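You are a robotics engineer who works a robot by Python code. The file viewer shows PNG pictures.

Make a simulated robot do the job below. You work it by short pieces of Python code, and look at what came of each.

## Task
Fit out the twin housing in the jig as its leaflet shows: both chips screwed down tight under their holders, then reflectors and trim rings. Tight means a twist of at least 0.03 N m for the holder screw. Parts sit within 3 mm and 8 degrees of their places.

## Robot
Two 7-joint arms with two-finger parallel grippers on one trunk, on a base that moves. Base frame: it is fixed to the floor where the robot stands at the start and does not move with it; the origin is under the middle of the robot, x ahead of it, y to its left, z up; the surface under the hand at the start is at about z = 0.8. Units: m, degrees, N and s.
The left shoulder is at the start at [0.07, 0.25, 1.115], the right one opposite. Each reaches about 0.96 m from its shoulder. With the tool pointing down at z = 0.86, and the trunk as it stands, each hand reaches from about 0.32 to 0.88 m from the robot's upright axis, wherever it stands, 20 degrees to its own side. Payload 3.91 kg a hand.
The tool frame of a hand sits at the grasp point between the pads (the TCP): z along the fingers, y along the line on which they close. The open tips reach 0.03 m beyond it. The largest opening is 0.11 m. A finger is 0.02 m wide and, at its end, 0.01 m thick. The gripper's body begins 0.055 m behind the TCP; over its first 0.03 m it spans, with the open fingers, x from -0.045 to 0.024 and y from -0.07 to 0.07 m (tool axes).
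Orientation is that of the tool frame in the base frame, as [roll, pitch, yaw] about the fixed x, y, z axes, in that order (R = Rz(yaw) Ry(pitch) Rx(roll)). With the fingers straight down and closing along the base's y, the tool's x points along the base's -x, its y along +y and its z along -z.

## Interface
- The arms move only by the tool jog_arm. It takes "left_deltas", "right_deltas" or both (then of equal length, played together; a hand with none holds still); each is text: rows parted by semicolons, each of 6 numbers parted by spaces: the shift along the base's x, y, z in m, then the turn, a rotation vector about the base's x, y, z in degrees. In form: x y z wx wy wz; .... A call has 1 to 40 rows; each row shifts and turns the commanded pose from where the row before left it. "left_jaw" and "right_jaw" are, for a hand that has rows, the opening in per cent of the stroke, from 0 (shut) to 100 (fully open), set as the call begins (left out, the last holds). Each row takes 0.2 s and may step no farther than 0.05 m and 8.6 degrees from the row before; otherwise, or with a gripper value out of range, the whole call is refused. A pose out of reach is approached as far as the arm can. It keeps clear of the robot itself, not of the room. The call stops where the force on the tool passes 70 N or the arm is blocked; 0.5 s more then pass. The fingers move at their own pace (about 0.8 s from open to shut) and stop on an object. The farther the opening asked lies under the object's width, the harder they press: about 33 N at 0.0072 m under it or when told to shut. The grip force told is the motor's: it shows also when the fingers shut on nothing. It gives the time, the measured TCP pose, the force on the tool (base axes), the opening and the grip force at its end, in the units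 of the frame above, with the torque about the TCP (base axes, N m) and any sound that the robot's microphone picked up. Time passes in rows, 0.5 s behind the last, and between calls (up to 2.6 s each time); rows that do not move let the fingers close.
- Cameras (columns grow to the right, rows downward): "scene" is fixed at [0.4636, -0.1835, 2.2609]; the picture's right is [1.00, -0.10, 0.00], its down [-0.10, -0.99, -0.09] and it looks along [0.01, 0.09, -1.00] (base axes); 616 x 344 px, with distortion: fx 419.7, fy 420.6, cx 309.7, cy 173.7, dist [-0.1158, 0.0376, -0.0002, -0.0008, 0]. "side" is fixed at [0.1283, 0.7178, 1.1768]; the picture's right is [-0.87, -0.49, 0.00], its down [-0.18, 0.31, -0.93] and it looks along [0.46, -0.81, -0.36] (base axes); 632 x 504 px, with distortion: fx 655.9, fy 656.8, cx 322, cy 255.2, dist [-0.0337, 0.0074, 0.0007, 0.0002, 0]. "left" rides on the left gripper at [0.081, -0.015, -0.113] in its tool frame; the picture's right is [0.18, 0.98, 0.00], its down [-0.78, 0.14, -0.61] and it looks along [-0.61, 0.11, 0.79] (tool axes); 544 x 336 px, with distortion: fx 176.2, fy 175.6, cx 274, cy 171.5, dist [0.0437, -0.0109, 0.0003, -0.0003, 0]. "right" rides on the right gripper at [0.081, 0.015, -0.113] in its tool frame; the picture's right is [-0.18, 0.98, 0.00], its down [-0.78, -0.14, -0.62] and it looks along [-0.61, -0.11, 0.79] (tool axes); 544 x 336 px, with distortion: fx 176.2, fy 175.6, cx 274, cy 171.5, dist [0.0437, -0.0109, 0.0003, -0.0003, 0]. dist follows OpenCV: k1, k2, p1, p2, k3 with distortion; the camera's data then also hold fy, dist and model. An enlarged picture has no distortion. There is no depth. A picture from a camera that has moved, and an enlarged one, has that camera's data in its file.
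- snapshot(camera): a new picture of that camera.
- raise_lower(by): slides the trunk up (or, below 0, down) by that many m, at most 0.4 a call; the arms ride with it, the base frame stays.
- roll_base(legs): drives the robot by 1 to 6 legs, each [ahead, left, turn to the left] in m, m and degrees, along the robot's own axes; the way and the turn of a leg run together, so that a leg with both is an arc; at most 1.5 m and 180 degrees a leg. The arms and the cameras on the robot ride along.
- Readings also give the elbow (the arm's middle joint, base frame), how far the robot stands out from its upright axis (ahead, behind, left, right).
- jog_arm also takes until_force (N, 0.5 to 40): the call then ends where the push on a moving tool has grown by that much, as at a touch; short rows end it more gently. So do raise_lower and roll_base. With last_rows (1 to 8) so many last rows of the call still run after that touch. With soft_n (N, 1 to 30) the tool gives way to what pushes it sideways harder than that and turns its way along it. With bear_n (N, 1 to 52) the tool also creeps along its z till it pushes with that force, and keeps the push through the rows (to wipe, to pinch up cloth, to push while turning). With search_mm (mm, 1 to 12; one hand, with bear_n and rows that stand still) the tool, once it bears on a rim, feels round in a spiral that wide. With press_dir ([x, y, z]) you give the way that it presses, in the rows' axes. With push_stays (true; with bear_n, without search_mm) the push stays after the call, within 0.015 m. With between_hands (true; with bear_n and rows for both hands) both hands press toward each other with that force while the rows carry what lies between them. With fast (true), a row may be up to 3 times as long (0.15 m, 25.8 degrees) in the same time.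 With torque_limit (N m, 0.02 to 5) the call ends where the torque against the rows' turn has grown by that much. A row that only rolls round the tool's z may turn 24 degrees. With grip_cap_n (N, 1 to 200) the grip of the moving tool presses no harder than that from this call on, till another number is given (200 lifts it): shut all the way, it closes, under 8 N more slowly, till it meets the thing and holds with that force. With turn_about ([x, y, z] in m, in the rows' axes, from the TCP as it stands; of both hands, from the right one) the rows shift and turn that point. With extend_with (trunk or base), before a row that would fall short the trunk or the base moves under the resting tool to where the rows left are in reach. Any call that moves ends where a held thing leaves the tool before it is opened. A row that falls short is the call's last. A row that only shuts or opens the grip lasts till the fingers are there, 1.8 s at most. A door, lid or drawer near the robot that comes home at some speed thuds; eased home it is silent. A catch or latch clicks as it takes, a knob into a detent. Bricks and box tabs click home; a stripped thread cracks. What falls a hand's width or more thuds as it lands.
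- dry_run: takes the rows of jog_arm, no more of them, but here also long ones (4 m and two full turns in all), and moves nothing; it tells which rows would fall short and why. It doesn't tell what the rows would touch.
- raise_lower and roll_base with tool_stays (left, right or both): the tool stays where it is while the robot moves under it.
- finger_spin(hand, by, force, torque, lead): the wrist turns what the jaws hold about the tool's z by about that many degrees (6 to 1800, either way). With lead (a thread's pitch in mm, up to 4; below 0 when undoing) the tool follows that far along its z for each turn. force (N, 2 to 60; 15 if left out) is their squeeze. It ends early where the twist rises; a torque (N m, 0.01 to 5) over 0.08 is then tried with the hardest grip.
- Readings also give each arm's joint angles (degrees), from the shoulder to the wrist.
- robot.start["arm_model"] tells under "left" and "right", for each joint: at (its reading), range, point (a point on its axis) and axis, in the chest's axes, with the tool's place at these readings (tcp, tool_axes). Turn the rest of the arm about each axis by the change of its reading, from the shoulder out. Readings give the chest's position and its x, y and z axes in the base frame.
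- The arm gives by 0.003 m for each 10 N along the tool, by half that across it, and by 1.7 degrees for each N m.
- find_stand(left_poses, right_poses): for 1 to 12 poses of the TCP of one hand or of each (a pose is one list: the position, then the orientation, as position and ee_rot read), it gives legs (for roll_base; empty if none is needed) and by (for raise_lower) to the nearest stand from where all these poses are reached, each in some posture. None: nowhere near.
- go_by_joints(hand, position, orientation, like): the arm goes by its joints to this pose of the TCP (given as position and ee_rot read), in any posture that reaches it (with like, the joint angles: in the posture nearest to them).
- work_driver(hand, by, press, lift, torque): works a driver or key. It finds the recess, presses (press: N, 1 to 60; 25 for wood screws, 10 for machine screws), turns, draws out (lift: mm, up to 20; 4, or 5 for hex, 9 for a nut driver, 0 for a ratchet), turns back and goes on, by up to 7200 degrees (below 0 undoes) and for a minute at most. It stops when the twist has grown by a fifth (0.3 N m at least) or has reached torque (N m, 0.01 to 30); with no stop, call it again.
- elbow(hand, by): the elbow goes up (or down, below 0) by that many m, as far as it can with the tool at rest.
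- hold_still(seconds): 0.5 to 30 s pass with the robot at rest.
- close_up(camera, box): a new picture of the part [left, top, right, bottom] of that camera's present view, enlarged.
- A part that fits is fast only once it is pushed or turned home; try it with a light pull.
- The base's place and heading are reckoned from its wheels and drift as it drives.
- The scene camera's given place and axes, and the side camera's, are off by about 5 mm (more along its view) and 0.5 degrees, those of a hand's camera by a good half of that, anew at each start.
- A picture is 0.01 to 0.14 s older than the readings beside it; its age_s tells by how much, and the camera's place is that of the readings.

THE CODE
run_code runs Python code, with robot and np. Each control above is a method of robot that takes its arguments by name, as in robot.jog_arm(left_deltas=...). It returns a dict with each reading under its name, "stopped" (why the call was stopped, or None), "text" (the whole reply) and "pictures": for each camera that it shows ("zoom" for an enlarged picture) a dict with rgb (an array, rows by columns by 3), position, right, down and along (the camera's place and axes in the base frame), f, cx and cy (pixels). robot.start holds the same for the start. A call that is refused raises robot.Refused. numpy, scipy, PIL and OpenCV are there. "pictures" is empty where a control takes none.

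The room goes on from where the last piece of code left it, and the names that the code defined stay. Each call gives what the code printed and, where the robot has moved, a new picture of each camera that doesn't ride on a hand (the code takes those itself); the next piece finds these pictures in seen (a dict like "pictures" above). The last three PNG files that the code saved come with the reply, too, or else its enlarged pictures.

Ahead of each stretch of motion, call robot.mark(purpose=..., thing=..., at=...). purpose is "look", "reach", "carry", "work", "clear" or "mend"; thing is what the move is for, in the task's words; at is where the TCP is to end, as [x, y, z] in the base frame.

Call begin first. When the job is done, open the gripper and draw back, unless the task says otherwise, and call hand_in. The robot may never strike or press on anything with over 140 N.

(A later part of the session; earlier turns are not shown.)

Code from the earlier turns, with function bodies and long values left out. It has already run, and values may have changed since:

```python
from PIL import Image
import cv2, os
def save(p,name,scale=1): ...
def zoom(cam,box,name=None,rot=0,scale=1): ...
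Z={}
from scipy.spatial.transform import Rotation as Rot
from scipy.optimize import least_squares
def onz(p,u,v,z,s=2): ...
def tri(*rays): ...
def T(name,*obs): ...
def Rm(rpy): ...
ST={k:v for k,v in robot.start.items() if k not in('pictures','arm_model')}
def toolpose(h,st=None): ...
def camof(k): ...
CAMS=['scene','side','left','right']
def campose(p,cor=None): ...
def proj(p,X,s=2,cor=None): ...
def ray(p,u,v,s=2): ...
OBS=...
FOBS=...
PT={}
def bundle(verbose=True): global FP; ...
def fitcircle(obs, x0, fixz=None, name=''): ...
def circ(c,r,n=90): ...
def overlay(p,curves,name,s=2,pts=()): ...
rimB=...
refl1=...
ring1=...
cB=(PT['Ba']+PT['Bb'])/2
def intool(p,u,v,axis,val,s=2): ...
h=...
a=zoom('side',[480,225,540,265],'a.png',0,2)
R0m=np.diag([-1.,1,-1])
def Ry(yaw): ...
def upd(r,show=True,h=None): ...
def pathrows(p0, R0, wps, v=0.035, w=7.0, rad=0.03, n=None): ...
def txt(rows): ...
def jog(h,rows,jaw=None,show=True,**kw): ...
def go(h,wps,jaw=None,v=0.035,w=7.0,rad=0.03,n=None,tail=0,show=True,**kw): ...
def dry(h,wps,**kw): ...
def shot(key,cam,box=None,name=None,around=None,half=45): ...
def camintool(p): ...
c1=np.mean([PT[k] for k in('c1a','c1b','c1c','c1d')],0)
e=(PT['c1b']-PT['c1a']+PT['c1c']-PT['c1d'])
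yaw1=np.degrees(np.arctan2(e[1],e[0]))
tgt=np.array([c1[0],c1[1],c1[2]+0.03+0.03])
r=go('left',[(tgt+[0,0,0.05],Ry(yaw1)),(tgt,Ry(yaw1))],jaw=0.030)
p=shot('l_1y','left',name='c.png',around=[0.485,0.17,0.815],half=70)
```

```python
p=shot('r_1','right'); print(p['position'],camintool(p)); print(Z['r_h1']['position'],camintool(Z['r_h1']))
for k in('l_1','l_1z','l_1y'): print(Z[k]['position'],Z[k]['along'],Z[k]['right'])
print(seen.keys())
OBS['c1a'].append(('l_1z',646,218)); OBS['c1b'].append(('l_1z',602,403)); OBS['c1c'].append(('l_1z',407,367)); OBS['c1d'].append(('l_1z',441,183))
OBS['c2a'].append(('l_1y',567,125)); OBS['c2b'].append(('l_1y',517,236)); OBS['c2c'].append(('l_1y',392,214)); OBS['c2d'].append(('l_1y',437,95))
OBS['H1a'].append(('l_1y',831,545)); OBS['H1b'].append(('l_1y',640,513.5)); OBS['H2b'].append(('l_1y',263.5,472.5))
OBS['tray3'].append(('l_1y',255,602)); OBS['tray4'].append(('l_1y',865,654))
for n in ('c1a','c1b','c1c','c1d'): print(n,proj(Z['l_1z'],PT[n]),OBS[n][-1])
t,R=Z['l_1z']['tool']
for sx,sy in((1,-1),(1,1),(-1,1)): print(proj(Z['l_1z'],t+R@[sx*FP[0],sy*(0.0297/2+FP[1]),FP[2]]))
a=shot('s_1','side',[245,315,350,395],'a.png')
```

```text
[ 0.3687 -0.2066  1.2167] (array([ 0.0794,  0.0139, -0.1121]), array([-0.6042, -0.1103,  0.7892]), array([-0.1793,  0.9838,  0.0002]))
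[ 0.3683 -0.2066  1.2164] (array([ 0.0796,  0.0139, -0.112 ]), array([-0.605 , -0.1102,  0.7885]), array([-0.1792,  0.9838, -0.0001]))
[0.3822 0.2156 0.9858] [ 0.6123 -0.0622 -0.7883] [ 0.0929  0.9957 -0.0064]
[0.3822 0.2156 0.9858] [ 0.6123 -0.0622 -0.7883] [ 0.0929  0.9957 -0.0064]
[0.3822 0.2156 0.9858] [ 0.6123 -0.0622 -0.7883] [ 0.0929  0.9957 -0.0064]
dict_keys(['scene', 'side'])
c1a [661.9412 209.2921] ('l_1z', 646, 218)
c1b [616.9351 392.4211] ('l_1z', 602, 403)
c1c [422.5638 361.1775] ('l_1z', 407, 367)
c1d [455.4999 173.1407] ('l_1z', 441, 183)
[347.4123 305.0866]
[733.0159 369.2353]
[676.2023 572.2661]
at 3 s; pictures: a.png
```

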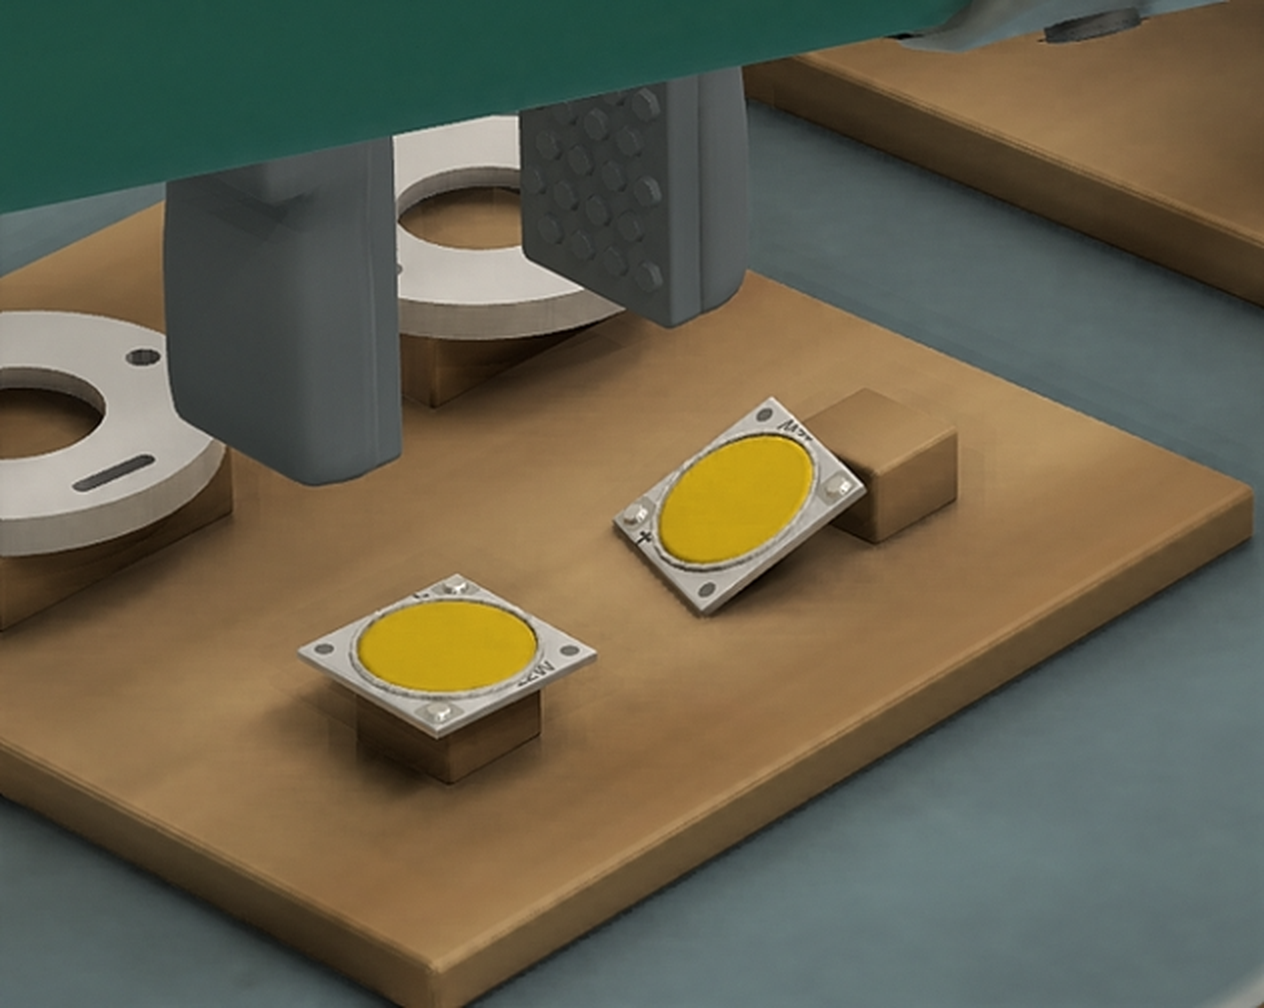

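```python
def mount(h):
    s=-1 if h=='left' else 1
    al=np.array([-0.605,-s*0.1105,0.7885]); al/=np.linalg.norm(al); ri=np.array([-s*0.1797,0.9837,0]); ri-=al*(al@ri); ri/=np.linalg.norm(ri)
    return np.array([0.081,s*0.0148,-0.113]),np.array([ri,np.cross(al,ri),al]).T
def skey(p): return (p['cam'],)+tuple(np.round(p['position'],4))+tuple(np.round(p['along'],4))
DS={}   # per-state correction of the tool pose (tool axes)
COR={c:np.zeros(6) for c in CAMS}
def rawcam(p):
    if '_R' not in p:
        Rc=np.array([p['right'],p['down'],p['along']]).T; U,_,Vt=np.linalg.svd(Rc); p['_R']=U@Vt; p['_k']=skey(p)
    return np.array(p['position']),p['_R']
MOUNT={h:mount(h) for h in('left','right')}
def rv(w): return cv2.Rodrigues(np.asarray(w,float))[0]
def truetool(p,ds=None):
    o,Rc=rawcam(p); m,Rmnt=MOUNT[p['cam']]; R=Rc@Rmnt.T; t=o-R@m
    ds=DS.get(p['_k'],np.zeros(6)) if ds is None else ds
    return t+ds[:3],rv(ds[3:])@R
def campose(p,cor=None,ds=None):
    cor=COR[p['cam']] if cor is None else cor
    o,Rc=rawcam(p)
    if p['cam'] in MOUNT:
        t,R=truetool(p,ds); m,Rmnt=MOUNT[p['cam']]; o=t+R@m; Rc=R@Rmnt
    return o+Rc@cor[:3],Rc@rv(cor[3:])
def proj_(p,X,o,Rc,s=2):
    q=(np.atleast_2d(X)-o)@Rc
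    x=q[:,0]/q[:,2]; y=q[:,1]/q[:,2]
    if p.get('dist') is not None:
        k1,k2,p1,p2,k3=p['dist']; r2=x*x+y*y; g=1+k1*r2+k2*r2*r2
        x,y=x*g+2*p1*x*y+p2*(r2+2*x*x), y*g+p1*(r2+2*y*y)+2*p2*x*y
    uv=(np.stack([x*p['f']+p['cx'],y*p.get('fy',p['f'])+p['cy']],1)+0.5)*s
    return uv if np.ndim(X)>1 else uv[0]
def proj(p,X,s=2): return proj_(p,X,*campose(p),s)
def intool(p,u,v,axis,val,s=2):
    t,R=truetool(p); o,d=ray(p,u,v,s); o=R.T@(o-t); d=R.T@d
    return o+d*(val-o[axis])/d[axis]
FOBS=[(k,u,v,sx,sy,k) for k,u,v,sx,sy in FOBS]
FOBS+=[('l_1z',325,305,1,-1,'l_1z'),('l_1z',726,372,1,1,'l_1z'),('l_1z',667,580,-1,1,'l_1z'),
       ('s_1',669,328,1,-1,'l_1z'),('s_1',524,257,-1,-1,'l_1z'),('s_1',402,456,1,1,'l_1z')]
EXTRA=[]
SDS=[0.0007,0.002]
def bundle(verbose=True,names_show=None):
    global FP,COV
    names=list(OBS); pics=sorted({o[0] for n in names for o in OBS[n]}|{f[0] for f in FOBS}|{f[5] for f in FOBS})
    for k in pics: rawcam(Z[k])
    sts=sorted({Z[k]['_k'] for k in pics if Z[k]['cam'] in MOUNT}); si={s:i for i,s in enumerate(sts)}; n0=27+6*len(sts)
    X0=[PT[n] if n in PT else tri(*[ray(Z[k],u,v) for k,u,v in OBS[n]])[0] for n in names]
    x0=np.concatenate([np.concatenate([COR[c] for c in CAMS]),FP,np.ravel([DS.get(s,np.zeros(6)) for s in sts]),np.ravel(X0)])
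    byp={k:[(i,u,v) for i,n in enumerate(names) for kk,u,v in OBS[n] if kk==k] for k in pics}
    byp={k:(np.array([a[0] for a in v]),np.array([a[1:] for a in v],float)) for k,v in byp.items() if v}
    def res(x,det=False):
        cor={c:x[6*i:6*i+6] for i,c in enumerate(CAMS)}; a,dl,tz=x[24:27]; D=x[27:n0].reshape(-1,6); P=x[n0:].reshape(-1,3); out=[];lab=[]
        cp={k:campose(Z[k],cor[Z[k]['cam']],D[si[Z[k]['_k']]] if Z[k]['cam'] in MOUNT else None) for k in pics}
        for k,(idx,uv) in byp.items():
            out+=list(((proj_(Z[k],P[idx],*cp[k])-uv)/1.2).ravel())
            if det: lab+=[(names[i],k) for i in idx for _ in(0,1)]
        for k,u,v,sx,sy,kh in FOBS:
            t,R=truetool(Z[kh],D[si[Z[kh]['_k']]]); X=t+R@np.array([sx*a,sy*(Z[kh]['w']/2+dl),tz])
            out+=list((proj_(Z[k],X,*cp[k])-[u,v])/3); lab+=[('f',k,sx,sy)]*2
        for c in CAMS:
            st,sr=(0.004,0.006) if c in('scene','side') else (0.0025,0.004)
            out+=list(cor[c][:3]/st)+list(cor[c][3:]/sr); lab+=[('prior',c)]*6
        for s,d in zip(sts,D): out+=list(d[:3]/SDS[0])+list(d[3:]/SDS[1]); lab+=[('state',s[:4])]*6
        out+=[(a-0.01)/0.0005,dl/0.0007,(tz-0.03)/0.0002]; lab+=[('fp','')]*3
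        Pn=dict(zip(names,P))
        for f in EXTRA:
            e=list(f(Pn)); out+=e; lab+=[('extra',)]*len(e)
        return (np.array(out),lab) if det else np.array(out)
    s=least_squares(res,x0,x_scale=1e-3,loss='soft_l1',f_scale=2,max_nfev=25)
    for i,c in enumerate(CAMS): COR[c]=s.x[6*i:6*i+6]
    FP=s.x[24:27]
    for st_,d in zip(sts,s.x[27:n0].reshape(-1,6)): DS[st_]=d
    for n,X in zip(names,s.x[n0:].reshape(-1,3)): PT[n]=X
    r_,lab=res(s.x,True); sd=np.sqrt(np.diag(np.linalg.inv(s.jac.T@s.jac)))
    if verbose:
        print('rms',np.sqrt(np.mean(r_**2)),'FP',FP)
        for c in CAMS: print(c,np.round(COR[c][:3]*1000,1),np.round(np.degrees(COR[c][3:]),2))
        for st_ in sts:
            k=[k for k in pics if Z[k]['_k']==st_][0]; t,R=truetool(Z[k]); t2,R2=Z[k]['tool']
            print(' ',k,np.round(DS[st_][:3]*1000,1),np.round(np.degrees(DS[st_][3:]),2),' true-reading',np.round((t-t2)*1000,1),np.round(np.degrees(Rot.from_matrix(R@R2.T).as_rotvec()),2))
        print('big',[(l,round(float(e),1)) for l,e in zip(lab,r_) if abs(e)>2.5])
        for i,n in enumerate(names):
            if names_show is None or n in names_show: print(n,PT[n],np.round(sd[n0+3*i:n0+3+3*i]*1000,1))
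bundle()
```

```text
rms 0.6200890337191248 FP [0.0097 0.0008 0.03  ]
scene [ 1.8 -0.9  0.8] [-0.08  0.24 -0.48]
side [-0.9  0.5  0.8] [-0.08 -0.12 -0.08]
left [ 0.5 -1.   3.2] [ 0.07  0.01 -0.14]
right [-1.1 -0.3 -5.2] [ 0.02 -0.04  0.18]
  l_1y [ 0.1  0.1 -0.1] [ 0.02 -0.03 -0.  ]  true-reading [-1.2 -0.2 -2.2] [0.09 0.07 0.02]
  l_f2 [ 0.2 -0.   0.3] [-0.04  0.03  0.02]  true-reading [-1.5  0.6 -1.6] [-0.12 -0.15 -0.12]
  r_f1 [-0.4 -0.1 -0.1] [ 0.    0.   -0.01]  true-reading [ 1.1 -0.9 -1.1] [0.01 0.01 0.02]
big [(('c2b', 'scene_tray'), 3.2)]
tray1 [0.4473 0.2394 0.8036] [0.6 0.6 0.7]
tray2 [0.4245 0.1329 0.8036] [0.6 0.6 0.7]
tray3 [0.5409 0.1077 0.8038] [0.7 0.6 0.8]
tray4 [0.564  0.2152 0.8027] [0.7 0.6 0.8]
H1a [0.5261 0.2112 0.816 ] [0.6 0.6 0.7]
H1b [0.5169 0.1817 0.816 ] [0.6 0.6 0.7]
H2a [0.5067 0.1558 0.816 ] [0.6 0.6 0.7]
H2b [0.5039 0.1249 0.816 ] [0.6 0.6 0.7]
c1a [0.4592 0.2201 0.8129] [0.6 0.6 0.7]
c1b [0.4775 0.215  0.8129] [0.6 0.6 0.7]
c1c [0.4723 0.1968 0.813 ] [0.6 0.6 0.7]
c1d [0.4542 0.202  0.8129] [0.6 0.6 0.7]
c2a [0.4566 0.1797 0.8051] [0.6 0.6 0.7]
c2b [0.4725 0.1698 0.8051] [0.6 0.6 0.7]
c2c [0.4636 0.1555 0.8138] [0.6 0.6 0.7]
c2d [0.4477 0.1656 0.8135] [0.6 0.6 0.7]
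jigscr1 [0.392  0.058  0.8079] [0.7 0.6 0.8]
jigscr2 [ 0.3497 -0.1372  0.8079] [0.8 0.7 1.1]
post1 [0.3958 0.0996 0.8824] [0.6 0.6 0.7]
post2 [0.543  0.0682 0.882 ] [0.6 0.6 0.7]
post3 [ 0.3359 -0.1772  0.8819] [0.8 0.7 1.1]
Ba [ 0.4293 -0.1024  0.8254] [0.7 0.7 1.8]
Bb [ 0.4229 -0.1324  0.8241] [0.8 0.7 2.1]
Aa [0.4564 0.0235 0.8249] [0.6 0.6 0.8]
clB1 [ 0.4047 -0.1057  0.8313] [0.7 0.7 2. ]
clB2 [ 0.402  -0.119   0.8306] [0.7 0.7 2.1]
clA1 [0.4321 0.0201 0.8317] [0.6 0.7 1.2]
s1 [ 0.3537 -0.239   0.8238] [0.9 0.8 6.3]
s2 [ 0.3486 -0.2625  0.8235] [0.9 0.7 1.3]
s3 [ 0.3435 -0.2858  0.8236] [0.9 0.8 1.3]
s4 [ 0.3385 -0.3091  0.8237] [0.9 0.8 1.4]
rack1 [ 0.323  -0.3202  0.818 ] [0.9 0.9 1.4]
rack2 [ 0.3482 -0.3256  0.8183] [0.9 0.9 1.4]
at 3 s; pictures: none, as the robot has not moved
```

```python
def cur(h):
    p=robot.snapshot(camera=h)['pictures'][h]; p['cam']=h; p['tool']=toolpose(h); p['w']=ST[h+'_grip_width']; Z['cur_'+h]=p
    return truetool(p)
def err(h,tp,tR):
    t,R=cur(h); print('true',t,'err mm',np.round((t-tp)*1000,2),'deg',np.round(np.degrees(Rot.from_matrix(R@tR.T).as_rotvec()),2)); return t,R
def go(h,wps,jaw=None,v=0.035,w=7.0,rad=0.03,n=None,tail=0,show=True,**kw):
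    p,R=cur(h); rows=pathrows(p,R,wps,v,w,rad,n)
    if tail: rows=np.vstack([rows,np.zeros((tail,6))])
    r=jog(h,rows,jaw,show,**kw); err(h,*wps[-1]); return r
def dry(h,wps,**kw):
    p,R=cur(h); r=robot.dry_run(**{h+'_deltas':txt(pathrows(p,R,wps,**kw))}); print(r['text'])
def fingers(p,ph=None):
    ph=ph or p; t,R=truetool(ph); out=[]
    for sy in(-1,1):
        y=sy*(ph['w']/2+FP[1]); out.append([t+R@q for q in([FP[0],y,0.01],[FP[0],y,0.03],[-FP[0],y,0.03],[-FP[0],y,0.01])])
    return out
c1=np.mean([PT[k] for k in('c1a','c1b','c1c','c1d')],0)
e=(PT['c1b']-PT['c1a']+PT['c1c']-PT['c1d']); yaw1=np.degrees(np.arctan2(e[1],e[0])); print(c1,yaw1)
g1=np.array([c1[0],c1[1],0.8408])
print(cur('left'))
r=go('left',[(g1,Ry(yaw1))],v=0.012)
p=shot('l_2','left',name='a.png',around=c1,half=45)
s=shot('s_2','side',[245,325,350,405],'b.png')
chip=[PT[k] for k in('c1a','c1b','c1c','c1d','c1a')]
overlay(p,fingers(p)+[chip],'a.png'); overlay(s,fingers(s,p)+[chip],'b.png')
```

```text
[0.4658 0.2085 0.8129] -15.873050495983417
(array([0.4643, 0.2073, 0.8727]), array([[-0.9628,  0.2703,  0.0003],
       [ 0.2703,  0.9628, -0.0061],
       [-0.002 , -0.0057, -1.    ]]))
left [0.4672, 0.2093, 0.8434] [179.9, -0.1, 163.9] F [-0.2, 0.0, 0.5] M [0.02, -0.01, -0.02] w 0.0297 g 0.0
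t 4.5 stopped: None
  >> ["left joints allow a turn about the tool's z of: [40.0, -300.0]"]
true [0.4656 0.2107 0.8419] err mm [-0.19  2.24  1.1 ] deg [ 0.19 -0.09 -0.3 ]
at 5 s; pictures: scene, side, a.png, b.png
```

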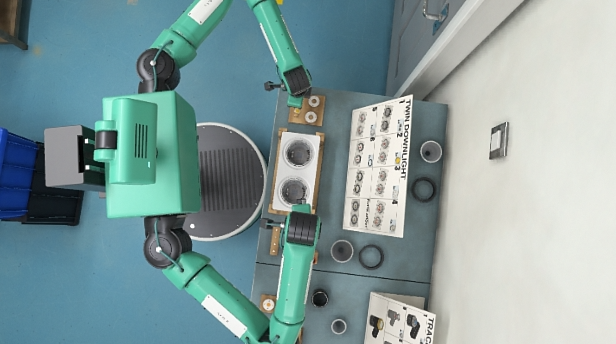

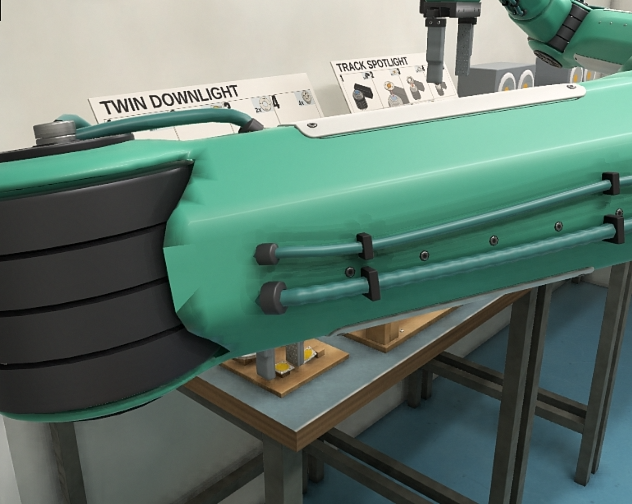

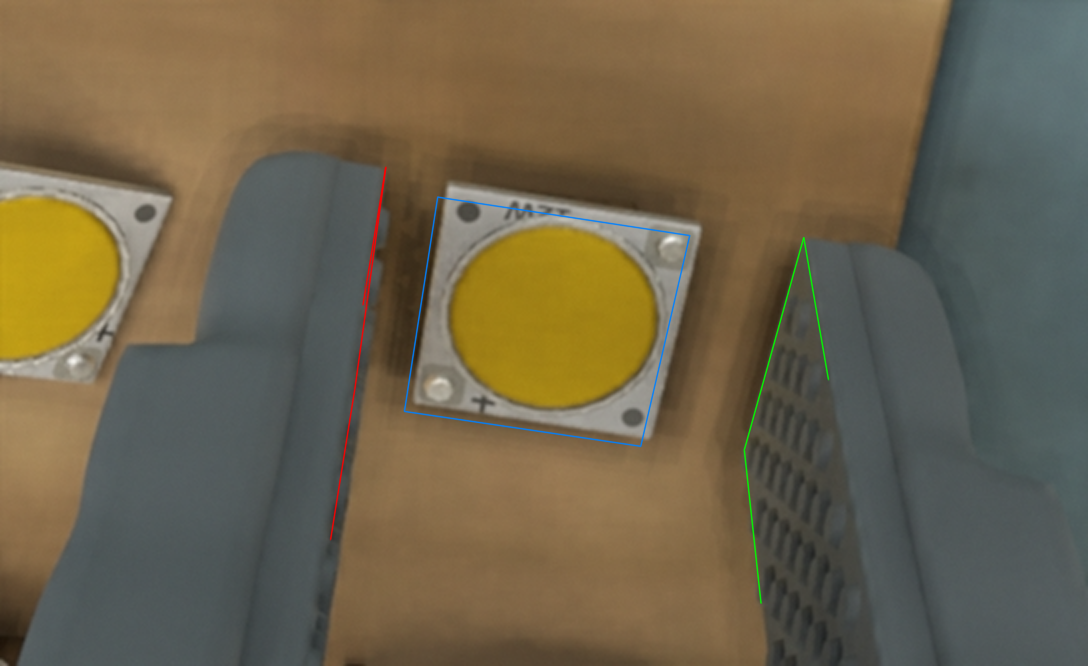

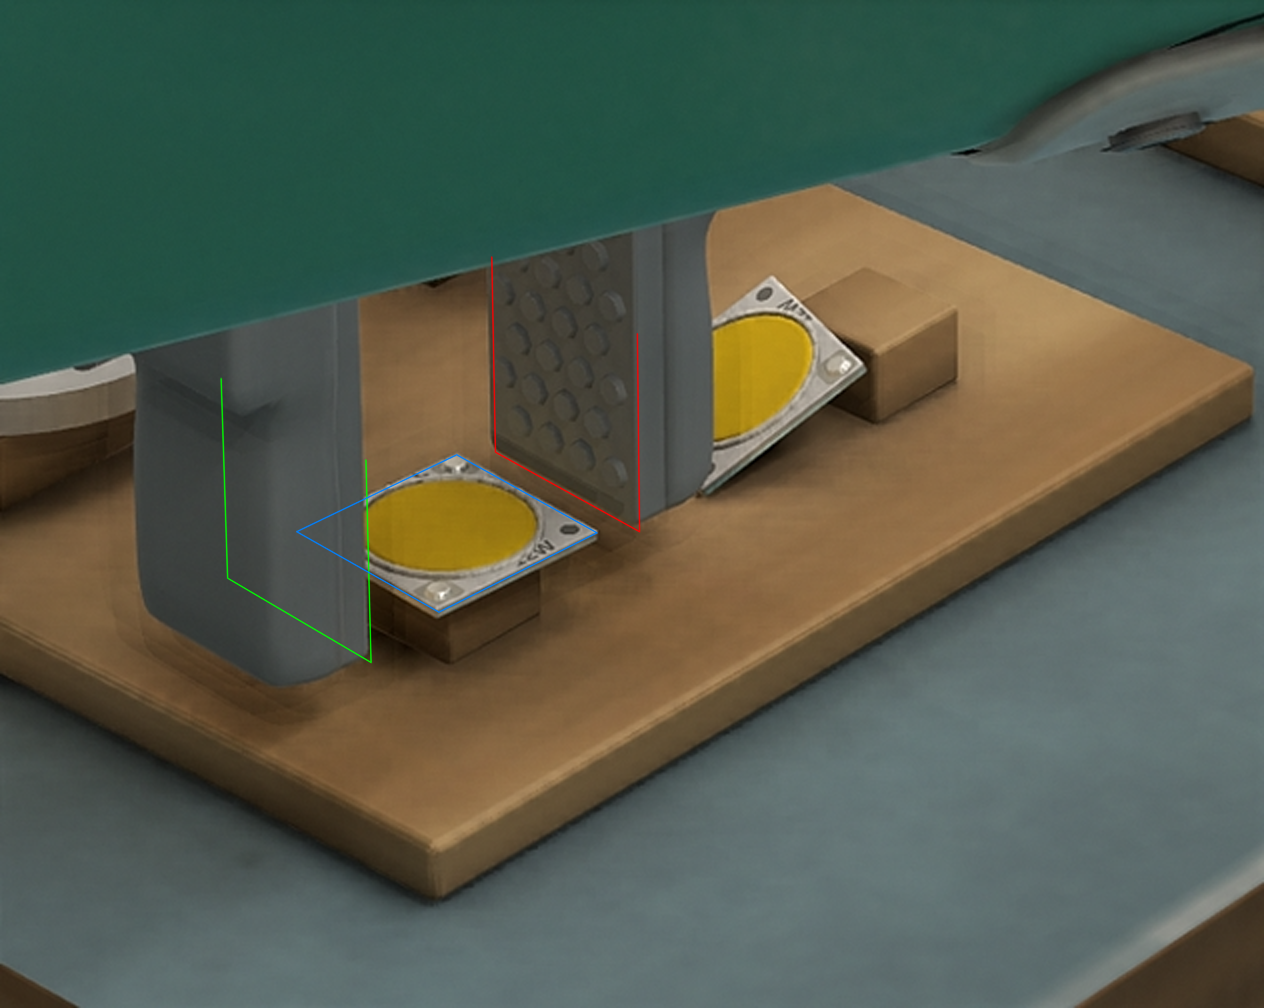

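```python
def addobs(k,**d):
    for n,uv in d.items():
        OBS.setdefault(n,[]); OBS[n]=[o for o in OBS[n] if o[0]!=k]+[(k,*uv)]
OBS['c2b']=[o for o in OBS['c2b'] if o[0]!='scene_tray']
addobs('l_2',c1a=(702,226),c1b=(650,440),c1c=(413,403),c1d=(448,183),c2a=(174,198),c2b=(94,383))
FOBS+=[('l_2',386,167,1,-1,'l_2'),('l_2',804,238,1,1,'l_2'),('l_2',744,452,-1,1,'l_2'),
       ('s_2',639,522,1,-1,'l_2'),('s_2',492,447,-1,-1,'l_2'),('s_2',368,655,1,1,'l_2')]
SDS=[0.001,0.003]
bundle(names_show=['c1a','c1b','c1c','c1d'])
c1=np.mean([PT[k] for k in('c1a','c1b','c1c','c1d')],0)
for k in('l_f2','l_1z','l_2'):
    t,R=truetool(Z[k]); print(k,t,'tip',t+R@[0,0,.03],Z[k]['tool'][0])
print('chip in tool',R.T@(c1-t))
```

```text
rms 0.611330460286024 FP [0.0097 0.0009 0.03  ]
scene [ 1.8 -0.3  0.4] [-0.05  0.23 -0.49]
side [-0.5  1.   0.3] [-0.05 -0.14 -0.03]
left [ 0.5 -0.9  3. ] [ 0.1   0.02 -0.12]
right [-1.1 -0.4 -5.3] [ 0.   -0.03  0.19]
  l_1y [-0.2  0.4 -0.1] [ 0.03 -0.12  0.01]  true-reading [-1.5  0.1 -2.2] [ 0.1  -0.03  0.03]
  l_2 [ 0.5 -0.6  0. ] [-0.01  0.14 -0.  ]  true-reading [-1.1  0.9 -1.5] [ 0.05 -0.02 -0.08]
  l_f2 [0.3 0.1 0.4] [-0.03  0.05  0.02]  true-reading [-1.4  0.8 -1.5] [-0.11 -0.14 -0.12]
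  r_f1 [-0.8 -0.  -0.2] [ 0.02 -0.   -0.01]  true-reading [ 0.7 -0.8 -1.2] [ 0.02 -0.    0.02]
big [(('c2a', 's_chip'), -2.9)]
c1a [0.4589 0.2205 0.8129] [0.6 0.6 0.7]
c1b [0.4772 0.2153 0.813 ] [0.6 0.6 0.7]
c1c [0.472  0.1971 0.813 ] [0.6 0.6 0.7]
c1d [0.4538 0.2023 0.8128] [0.6 0.6 0.7]
l_f2 [0.5431 0.2214 1.1502] tip [0.5431 0.2214 1.1202] [0.5445 0.2206 1.1517]
l_1z [0.464  0.2076 0.8727] tip [0.464  0.2074 0.8427] [0.4655 0.2075 0.8749]
l_2 [0.4661 0.2102 0.8419] tip [0.4661 0.2103 0.8119] [0.4672 0.2093 0.8434]
chip in tool [ 0.0002 -0.0016  0.029 ]
at 5 s; pictures: none, as the robot has not moved
```

```python
t,R=truetool(Z['l_2'])
d=R@np.array([0.0002,-0.0016,0.001])
jog('left',[[*d,0,0,0]])
r=jog('left',np.zeros((6,6)),jaw=0,grip_cap_n=10)
p=shot('l_3','left',name='a.png',around=c1,half=45)
s=shot('s_3','side',[245,325,350,405],'b.png')
```

```text
left [0.4671, 0.2089, 0.8426] [179.9, 0.0, 163.9] F [-0.6, 0.4, 0.1] M [0.01, -0.04, 0.0] w 0.0297 g 0.0
t 5.1 stopped: None
  >> ["left joints allow a turn about the tool's z of: [40.0, -300.0]"]
left [0.4667, 0.2087, 0.8428] [180.0, -0.2, 163.9] F [0.6, -0.7, 2.4] M [-0.01, 0.0, 0.01] w 0.0184 g 9.1
t 7.3 stopped: None
  >> ["left joints allow a turn about the tool's z of: [40.0, -300.0]"]
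at 7 s; pictures: scene, side, a.png, b.png
```

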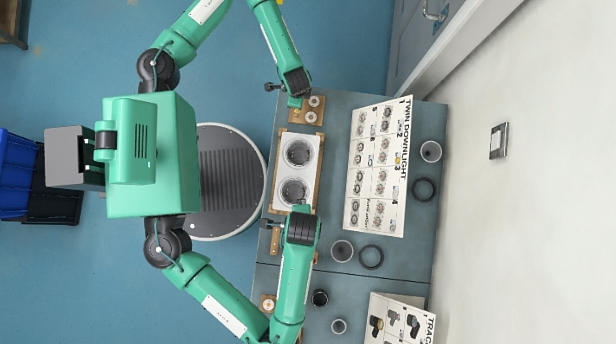

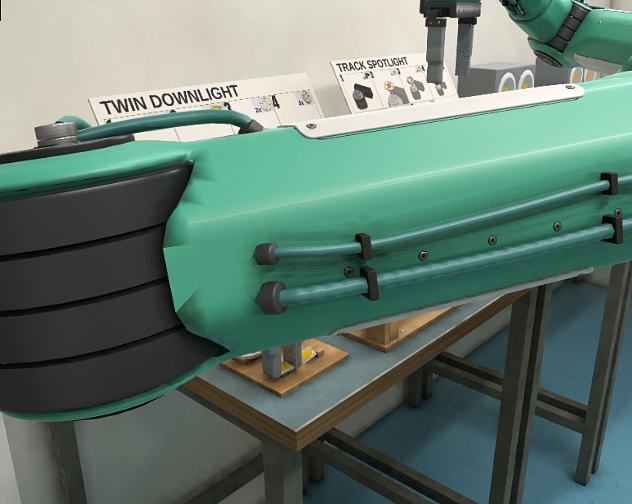

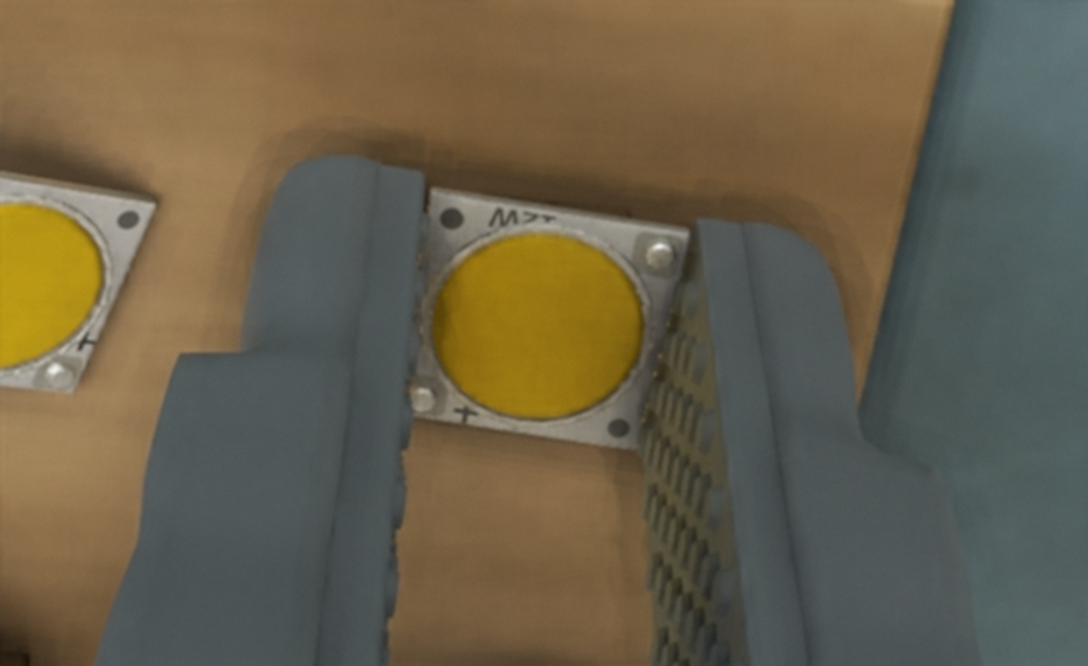

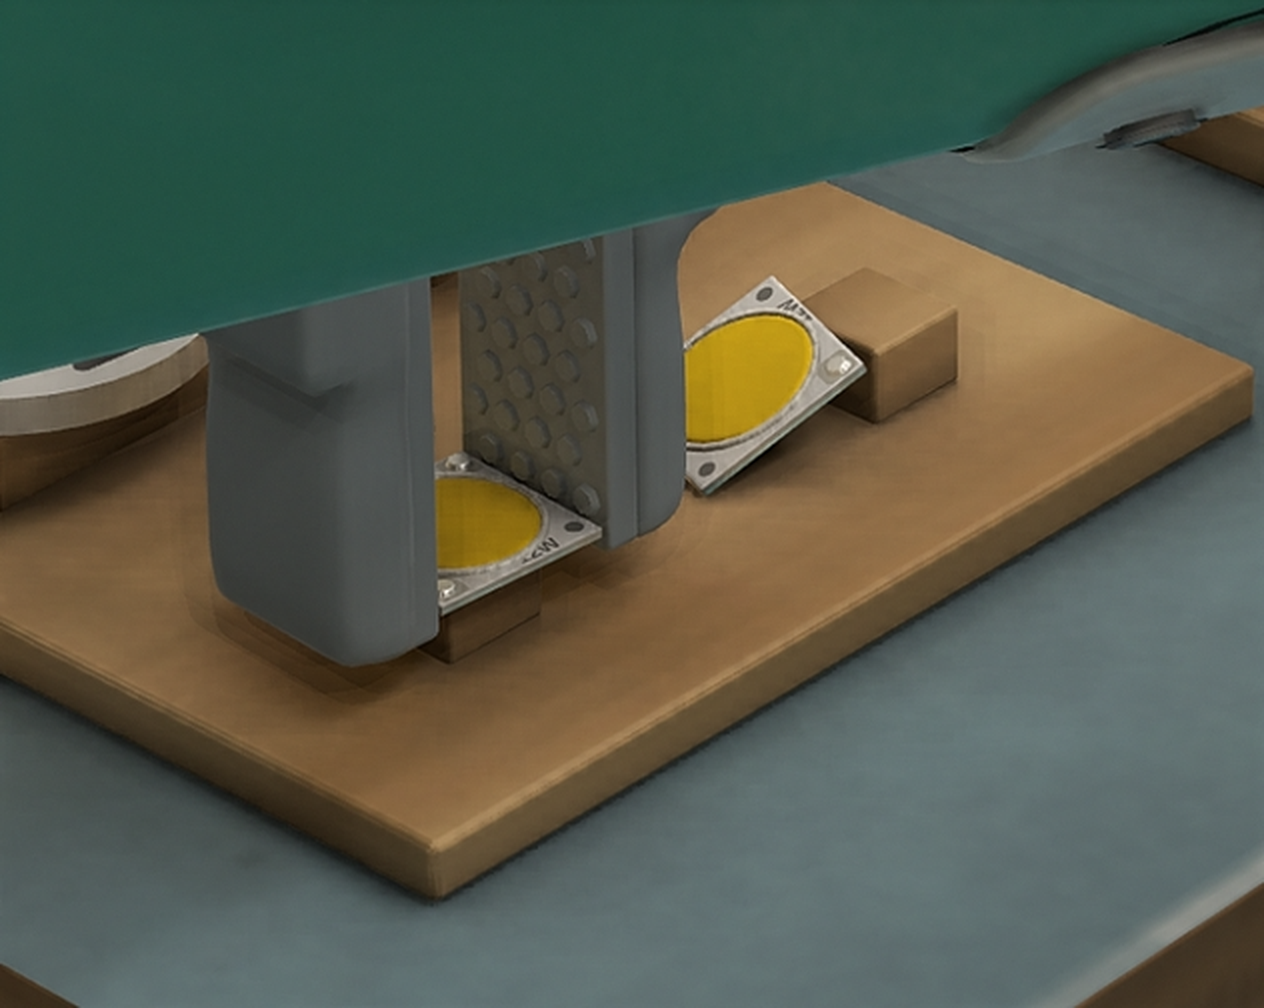

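```python
OFF={'left':np.array([-0.0013,0.0006,-0.0017]),'right':np.array([0.0007,-0.0008,-0.0012])}
def cur(h):
    p=robot.snapshot(camera=h)['pictures'][h]; p['cam']=h; p['tool']=toolpose(h); p['w']=ST[h+'_grip_width']; Z['cur_'+h]=p
    t,R=truetool(p)
    if p['_k'] in DS: return t,R
    t2,R2=p['tool']
    return 0.4*t+0.6*(t2+OFF[h]), rv(0.6*Rot.from_matrix(R2@R.T).as_rotvec())@R
u=(PT['Aa']-PT['Bb']); u[2]=0; u/=np.linalg.norm(u); yawH=np.degrees(np.arctan2(-u[0],u[1]))
cA=PT['Aa']-0.0155*u; cB=(PT['Ba']+PT['Bb'])/2; cA[2]=cB[2]=0.825; print(cA,cB,yawH)
t,R=cur('left')
robot.mark(purpose='carry',thing='chip',at=[float(cA[0]),float(cA[1]),0.855])
r=go('left',[([t[0],t[1],0.945],Ry(yaw1)),([cA[0],cA[1],0.945],Ry(yawH)),([cA[0],cA[1],0.825+0.06],Ry(yawH))],v=0.025,rad=0.03)
p=shot('l_4','left',name='a.png',around=cA+[0,0,0.012],half=45)
p=shot('l_4w','left',name='b.png',around=cA+[0,0,0.04],half=100)
q=shot('r_4','right',name='c.png',around=cA+[0,0,0.02],half=50)
```

```text
[0.4529 0.0086 0.825 ] [ 0.4258 -0.1172  0.825 ] -12.13699687814807
left [0.4555, 0.0102, 0.8853] [179.8, 0.1, 167.8] F [-0.3, 0.5, 0.5] M [0.02, -0.01, -0.05] w 0.0184 g 8.5
t 11.8 stopped: None
  >> ["left joints allow a turn about the tool's z of: [70.0, -270.0]"]
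true [0.454  0.0104 0.8835] err mm [ 1.15  1.76 -1.5 ] deg [ 0.19 -0.13 -0.12]
at 12 s; pictures: scene, side, a.png, b.png, c.png
```

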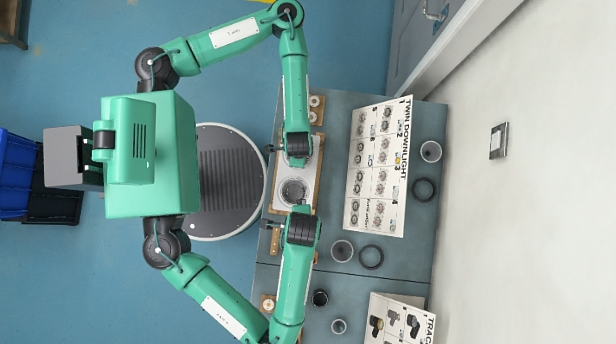

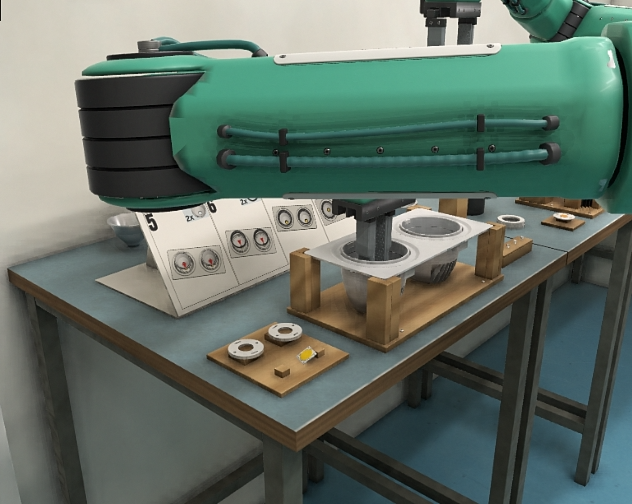

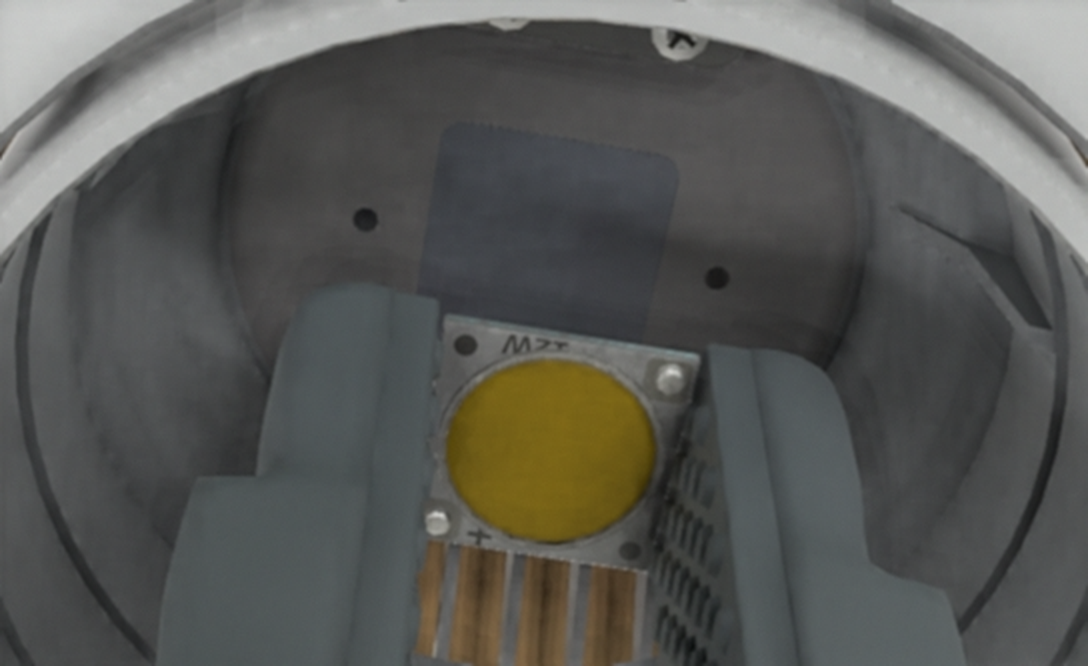

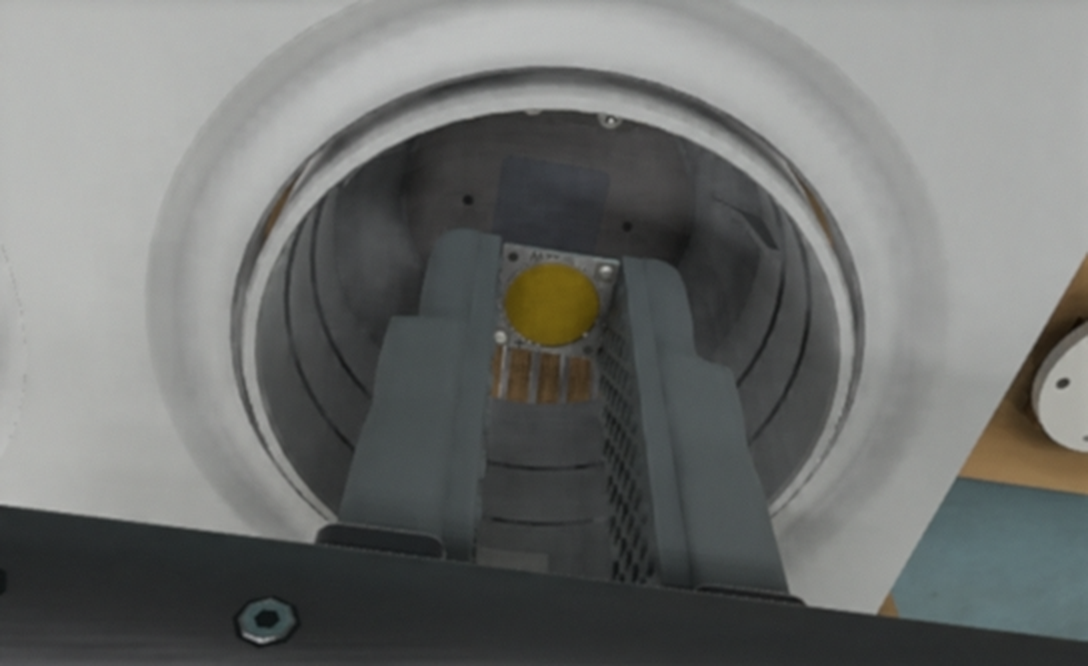

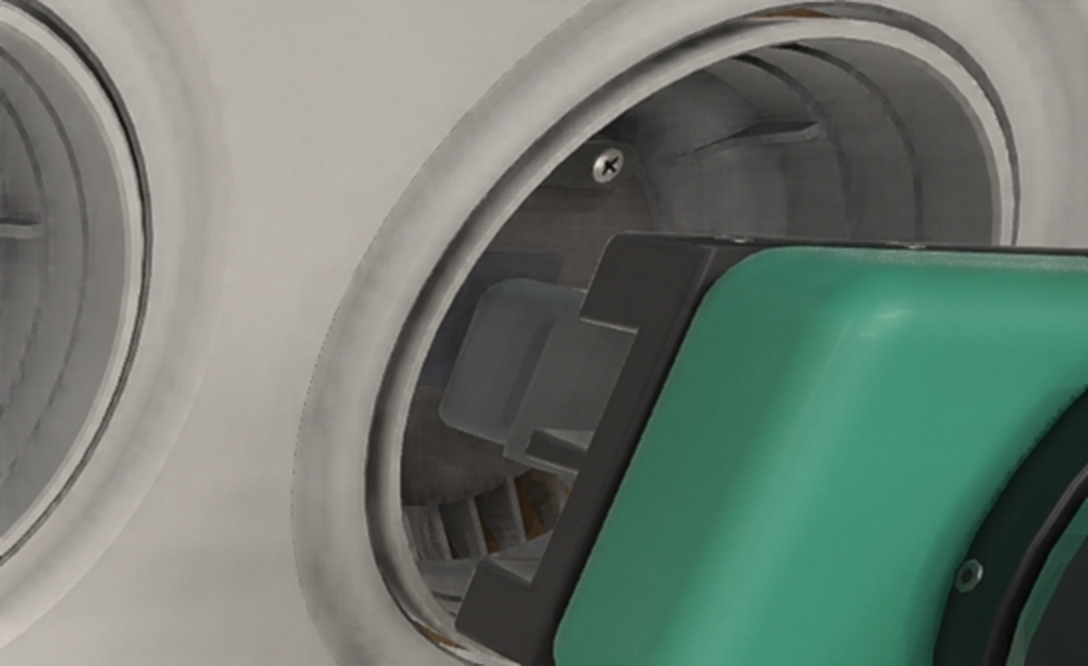

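```python
from scipy.ndimage import map_coordinates, gaussian_filter, label
def blob(p,u,v,rad=22,dark=True,ch=None):
    g=p['rgb'].astype(float).mean(2) if ch is None else ch(p['rgb'].astype(float))
    if not dark: g=-g
    x0,y0=u/2-.5,v/2-.5; r=rad/2
    for it in range(3):
        yy,xx=np.mgrid[:g.shape[0],:g.shape[1]]; d=np.hypot(xx-x0,yy-y0)
        bg=np.median(g[(d>r*.8)&(d<r*1.1)]); fg=np.percentile(g[d<r*.5],10)
        w=np.clip(((bg-g)/(bg-fg)-.3)/.4,0,1)*(d<r*.85)
        x0,y0=(w*xx).sum()/w.sum(),(w*yy).sum()/w.sum()
    return (round((x0+.5)*2,2),round((y0+.5)*2,2))
def edges(p,P3,Nn,win=6,sign=0,ch=None,thr=1.5,sig=0.8):
    # P3: 3D model points, Nn: 3D outward normals -> found edge pixels (2x px)
    g=p['rgb'].astype(float); g=g.mean(2) if ch is None else ch(g); g=gaussian_filter(g,sig)
    a=proj(p,P3); b=proj(p,P3+0.0005*Nn); n=b-a; n/=np.linalg.norm(n,axis=1)[:,None]
    s=np.arange(-win*2,win*2+.01,.5); out=[];ok=[]
    for A,N in zip(a,n):
        q=(A+s[:,None]*N)/2-.5
        if q.min()<0 or q[:,0].max()>g.shape[1]-1 or q[:,1].max()>g.shape[0]-1: out.append(A); ok.append(False); continue
        pr=map_coordinates(g,[q[:,1],q[:,0]],order=3,prefilter=False); d=np.gradient(pr)*4; d=np.abs(d) if sign==0 else d*sign
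        i=int(np.argmax(d)); good=0<i<len(s)-1 and d[i]>thr
        off=s[i]+(.25*(d[i-1]-d[i+1])/(d[i-1]-2*d[i]+d[i+1]-1e-9) if good else 0)
        out.append(A+off*N); ok.append(good)
    return np.array(out),np.array(ok),n
def fitcirc(p,c,r,ang=(0,360),free='xy',win=6,sign=0,ch=None,thr=1.5,n=72,R=np.eye(3),it=2):
    c=np.array(c,float).copy(); A=np.concatenate([np.radians(np.linspace(a0,a1,n,endpoint=False)) for a0,a1 in np.reshape(ang,(-1,2))]); N=np.stack([np.cos(A),np.sin(A),0*A],1)@R.T
    o,Rc=campose(p)
    for i in range(it):
        E,ok,_=edges(p,c+r*N,N,win if i==0 else min(win,3),sign,ch,thr)
        tang=proj(p,c+r*N+1e-4*np.cross(R[:,2],N))-proj(p,c+r*N); nn=np.stack([tang[:,1],-tang[:,0]],1); nn/=np.linalg.norm(nn,axis=1)[:,None]
        def un(x):
            d=dict(zip(free,x)); return c+np.array([d.get('x',0),d.get('y',0),d.get('z',0)]),r+d.get('r',0)
        def res(x):
            cc,rr=un(x); return ((proj_(p,cc+rr*N,o,Rc)-E)*nn).sum(1)[ok]
        s=least_squares(res,np.zeros(len(free)),x_scale=1e-3,loss='soft_l1',f_scale=.7); c,r=un(s.x)
    return c,r,float(np.median(np.abs(s.fun))),int(ok.sum())
yellow=lambda g:(g[...,0]+g[...,1])/2-g[...,2]
p=Z['l_4']
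addobs('l_3',c2a=(156,202),c2b=(73,392))
addobs('l_4',Aa=blob(p,717,278),Ab=blob(p,365,219),clA1=(679,37)); addobs('r_4',clA1=(609,165))
addobs('scene_hous',Aa=blob(Z['scene_hous'],602,274,9),Ab=blob(Z['scene_hous'],589,380,9))
FOBS+=[('l_4',440,299,1,-1,'l_4'),('l_4',707,344,1,1,'l_4')]
EXTRA=[lambda P:[(P['Aa'][2]-P['Ab'][2])/1e-4,(P['Ba'][2]-P['Bb'][2])/1e-4,(P['Aa'][2]-P['Ba'][2])/2e-4,
   (np.linalg.norm(P['Aa']-P['Ab'])-np.linalg.norm(P['H2a']-P['H2b']))/5e-5,(np.linalg.norm(P['Ba']-P['Bb'])-np.linalg.norm(P['H1a']-P['H1b']))/5e-5,
   (np.linalg.norm(P['H2a']-P['H2b'])-np.linalg.norm(P['H1a']-P['H1b']))/5e-5,(P['H1a'][2]-P['H1b'][2])/1e-4,(P['H2a'][2]-P['H2b'][2])/1e-4,(P['H1a'][2]-P['H2b'][2])/1e-4]]
PT['Ab']=PT['Aa']-0.031*u
bundle(names_show=['Aa','Ab','Ba','Bb','clA1','H2a','H2b','c1a','c1c'])
print(np.linalg.norm(PT['Aa']-PT['Ab']))
t,R=truetool(p); cA=(PT['Aa']+PT['Ab'])/2
print('tool',t,'cA',cA,'cA in tool',R.T@(cA-t))
for k in ('l_2','l_3'): print(k,truetool(Z[k])[0])
# held chip: yellow disc and the two dark dots
for k in('l_1z','l_2'):
    print(k,fitcirc(Z[k],c1+[0,0,.0003],.0075,free='xyr',ch=yellow,sign=-1), c1)
for uv in ((465,344),(630,551)):
    b=blob(p,*uv,rad=17); print('dot',intool(p,*b,2,0.028))
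for uv in ((468,212),(632,417)):
    b=blob(Z['l_2'],*uv,rad=17); print('dot on post',onz(Z['l_2'],*b,0.8129)-np.mean([PT[k] for k in('c1a','c1b','c1c','c1d')],0))
for uv in ((446,314),(700,354),(648,571)): print('corner',intool(p,*uv,2,0.028))
```

```text
rms 0.5842025368333167 FP [0.0097 0.0008 0.03  ]
scene [ 1.7 -0.4  0.6] [-0.04  0.23 -0.47]
side [-0.8  1.   0.1] [-0.06 -0.12 -0.05]
left [ 0.5 -0.9  3.1] [ 0.1   0.02 -0.11]
right [-1.  -0.2 -5.2] [ 0.06 -0.05  0.15]
  l_4 [ 0.7 -0.4  0.2] [-0.02 -0.03 -0.  ]  true-reading [-1.  -0.8 -1.8] [ 0.02  0.01 -0.16]
  l_1y [-0.3  0.6 -0.1] [ 0.03 -0.11  0.  ]  true-reading [-1.6  0.3 -2.2] [ 0.1  -0.02  0.02]
  l_2 [ 0.5 -0.3  0. ] [-0.01  0.14 -0.01]  true-reading [-1.1  1.1 -1.4] [ 0.06 -0.02 -0.08]
  l_3 [-0.2 -0.2 -0. ] [-0.  0. -0.]  true-reading [-0.8 -0.5 -3. ] [ 0.16  0.04 -0.04]
  l_f2 [0.3 0.2 0.4] [-0.01  0.05  0.02]  true-reading [-1.4  0.9 -1.5] [-0.09 -0.13 -0.12]
  r_f1 [-0.7  0.3 -0.2] [ 0.05 -0.02 -0.03]  true-reading [ 0.8 -0.6 -1.2] [ 0.05 -0.01 -0.  ]
  r_4 [-0.4 -0.2 -0.2] [-0.06  0.06  0.05]  true-reading [-0.8 -0.   0.7] [-0.07  0.11 -0.01]
big [(('c2a', 's_chip'), -2.9)]
H2a [0.5063 0.1563 0.816 ] [0.5 0.5 0.6]
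H2b [0.5035 0.1255 0.816 ] [0.5 0.5 0.6]
c1a [0.4589 0.2207 0.813 ] [0.5 0.5 0.6]
c1c [0.472  0.1973 0.813 ] [0.5 0.5 0.6]
Ba [ 0.429  -0.1018  0.8248] [0.7 0.6 0.7]
Bb [ 0.4224 -0.132   0.8248] [0.7 0.6 0.7]
Aa [0.4561 0.024  0.8248] [0.5 0.5 0.7]
clA1 [0.4317 0.0203 0.8325] [0.5 0.5 0.8]
Ab [ 0.4495 -0.0062  0.8248] [0.6 0.5 0.7]
0.030950798914741066
tool [0.4545 0.0094 0.8835] cA [0.4528 0.0089 0.8248] cA in tool [ 0.0016 -0.0011  0.0588]
l_2 [0.4661 0.2104 0.842 ]
l_3 [0.4659 0.2082 0.8398]
l_1z (array([0.4656, 0.209 , 0.8132]), np.float64(0.00780026370493661), 0.1508915760066306, 72) [0.4655 0.2088 0.8129]
l_2 (array([0.4655, 0.209 , 0.8132]), np.float64(0.007811113843136104), 0.15133296963075818, 72) [0.4655 0.2088 0.8129]
dot [ 0.0074 -0.0077  0.028 ]
dot [-0.0079  0.0082  0.028 ]
dot on post [-0.0094 -0.0053 -0.0001]
dot on post [ 0.0096  0.0052 -0.0001]
corner [ 0.0096 -0.0095  0.028 ]
corner [0.0098 0.0094 0.028 ]
corner [-0.0096  0.0096  0.028 ]
at 12 s; pictures: none, as the robot has not moved
```

```python
def hframe(c):
    u=(PT['Aa']-PT['Bb']); u[2]=0; u/=np.linalg.norm(u); return np.array([[u[1],-u[0],0],u,[0,0,1]]).T
RH=hframe(cA); yawH=np.degrees(np.arctan2(RH[1,0],RH[0,0])); print(yawH)
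for uv in ((500,127),(620,147),(432,200),(422,275),(668,230),(650,315)): print(RH.T@(onz(Z['l_4'],*uv,cA[2])-cA))
# rim: inner edge, bright rim outside
rA=fitcirc(Z['l_4w'],cA+[0,0,.059],.0405,ang=(60,300),free='zr',sign=1,win=6); print('rim',rA)
rA2=fitcirc(Z['l_4w'],rA[0],rA[1],ang=(60,300),free='xyr',sign=1,win=3); print('rim',rA2)
LOG=[]
_jog=jog
CMD={'left':np.zeros(3),'right':np.zeros(3)}
def jog(h,rows,jaw=None,show=True,**kw):
    CMD[h]=CMD[h]+np.array(rows)[:,:3].sum(0); return _jog(h,rows,jaw,show,**kw)
robot.mark(purpose='carry',thing='chip',at=[float(cA[0]),float(cA[1]),0.855])
r=go('left',[(cA+[0,0,0.032],Ry(yawH))],v=0.01)
p=shot('l_5','left',name='a.png',around=cA,half=45)
pw=shot('l_5w','left',name='b.png',around=cA+[0,0,0.04],half=130)
def sq(c,a,R=None): 
    R=RH if R is None else R
    return [c+R@np.array([x*a,y*a,0]) for x,y in((1,1),(1,-1),(-1,-1),(-1,1),(1,1))]
overlay(pw,[circ(rA2[0],rA2[1])],'b.png')
```

```text
-12.168407830012885
[-0.0102 -0.0055  0.    ]
[-0.0103  0.0048  0.    ]
[-0.0028 -0.0101  0.    ]
[ 0.0043 -0.01    0.    ]
[-0.0037  0.0103  0.    ]
[0.0045 0.0104 0.    ]
rim (array([0.4528, 0.0089, 0.8839]), np.float64(0.04102320060632719), 0.3674377787136606, 72)
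rim (array([0.4528, 0.009 , 0.8839]), np.float64(0.04103047250810163), 0.29721385479627593, 72)
left [0.4523, 0.0086, 0.8594] [-179.8, 0.1, 168.2] F [-0.3, -0.3, -0.5] M [0.0, 0.02, 0.0] w 0.0184 g 8.1
t 13.1 stopped: None
  >> ["left joints allow a turn about the tool's z of: [70.0, -280.0]"]
true [0.4515 0.0087 0.8573] err mm [-1.26 -0.17  0.57] deg [-0.24 -0.07  0.39]
at 13 s; pictures: scene, side, a.png, b.png
```

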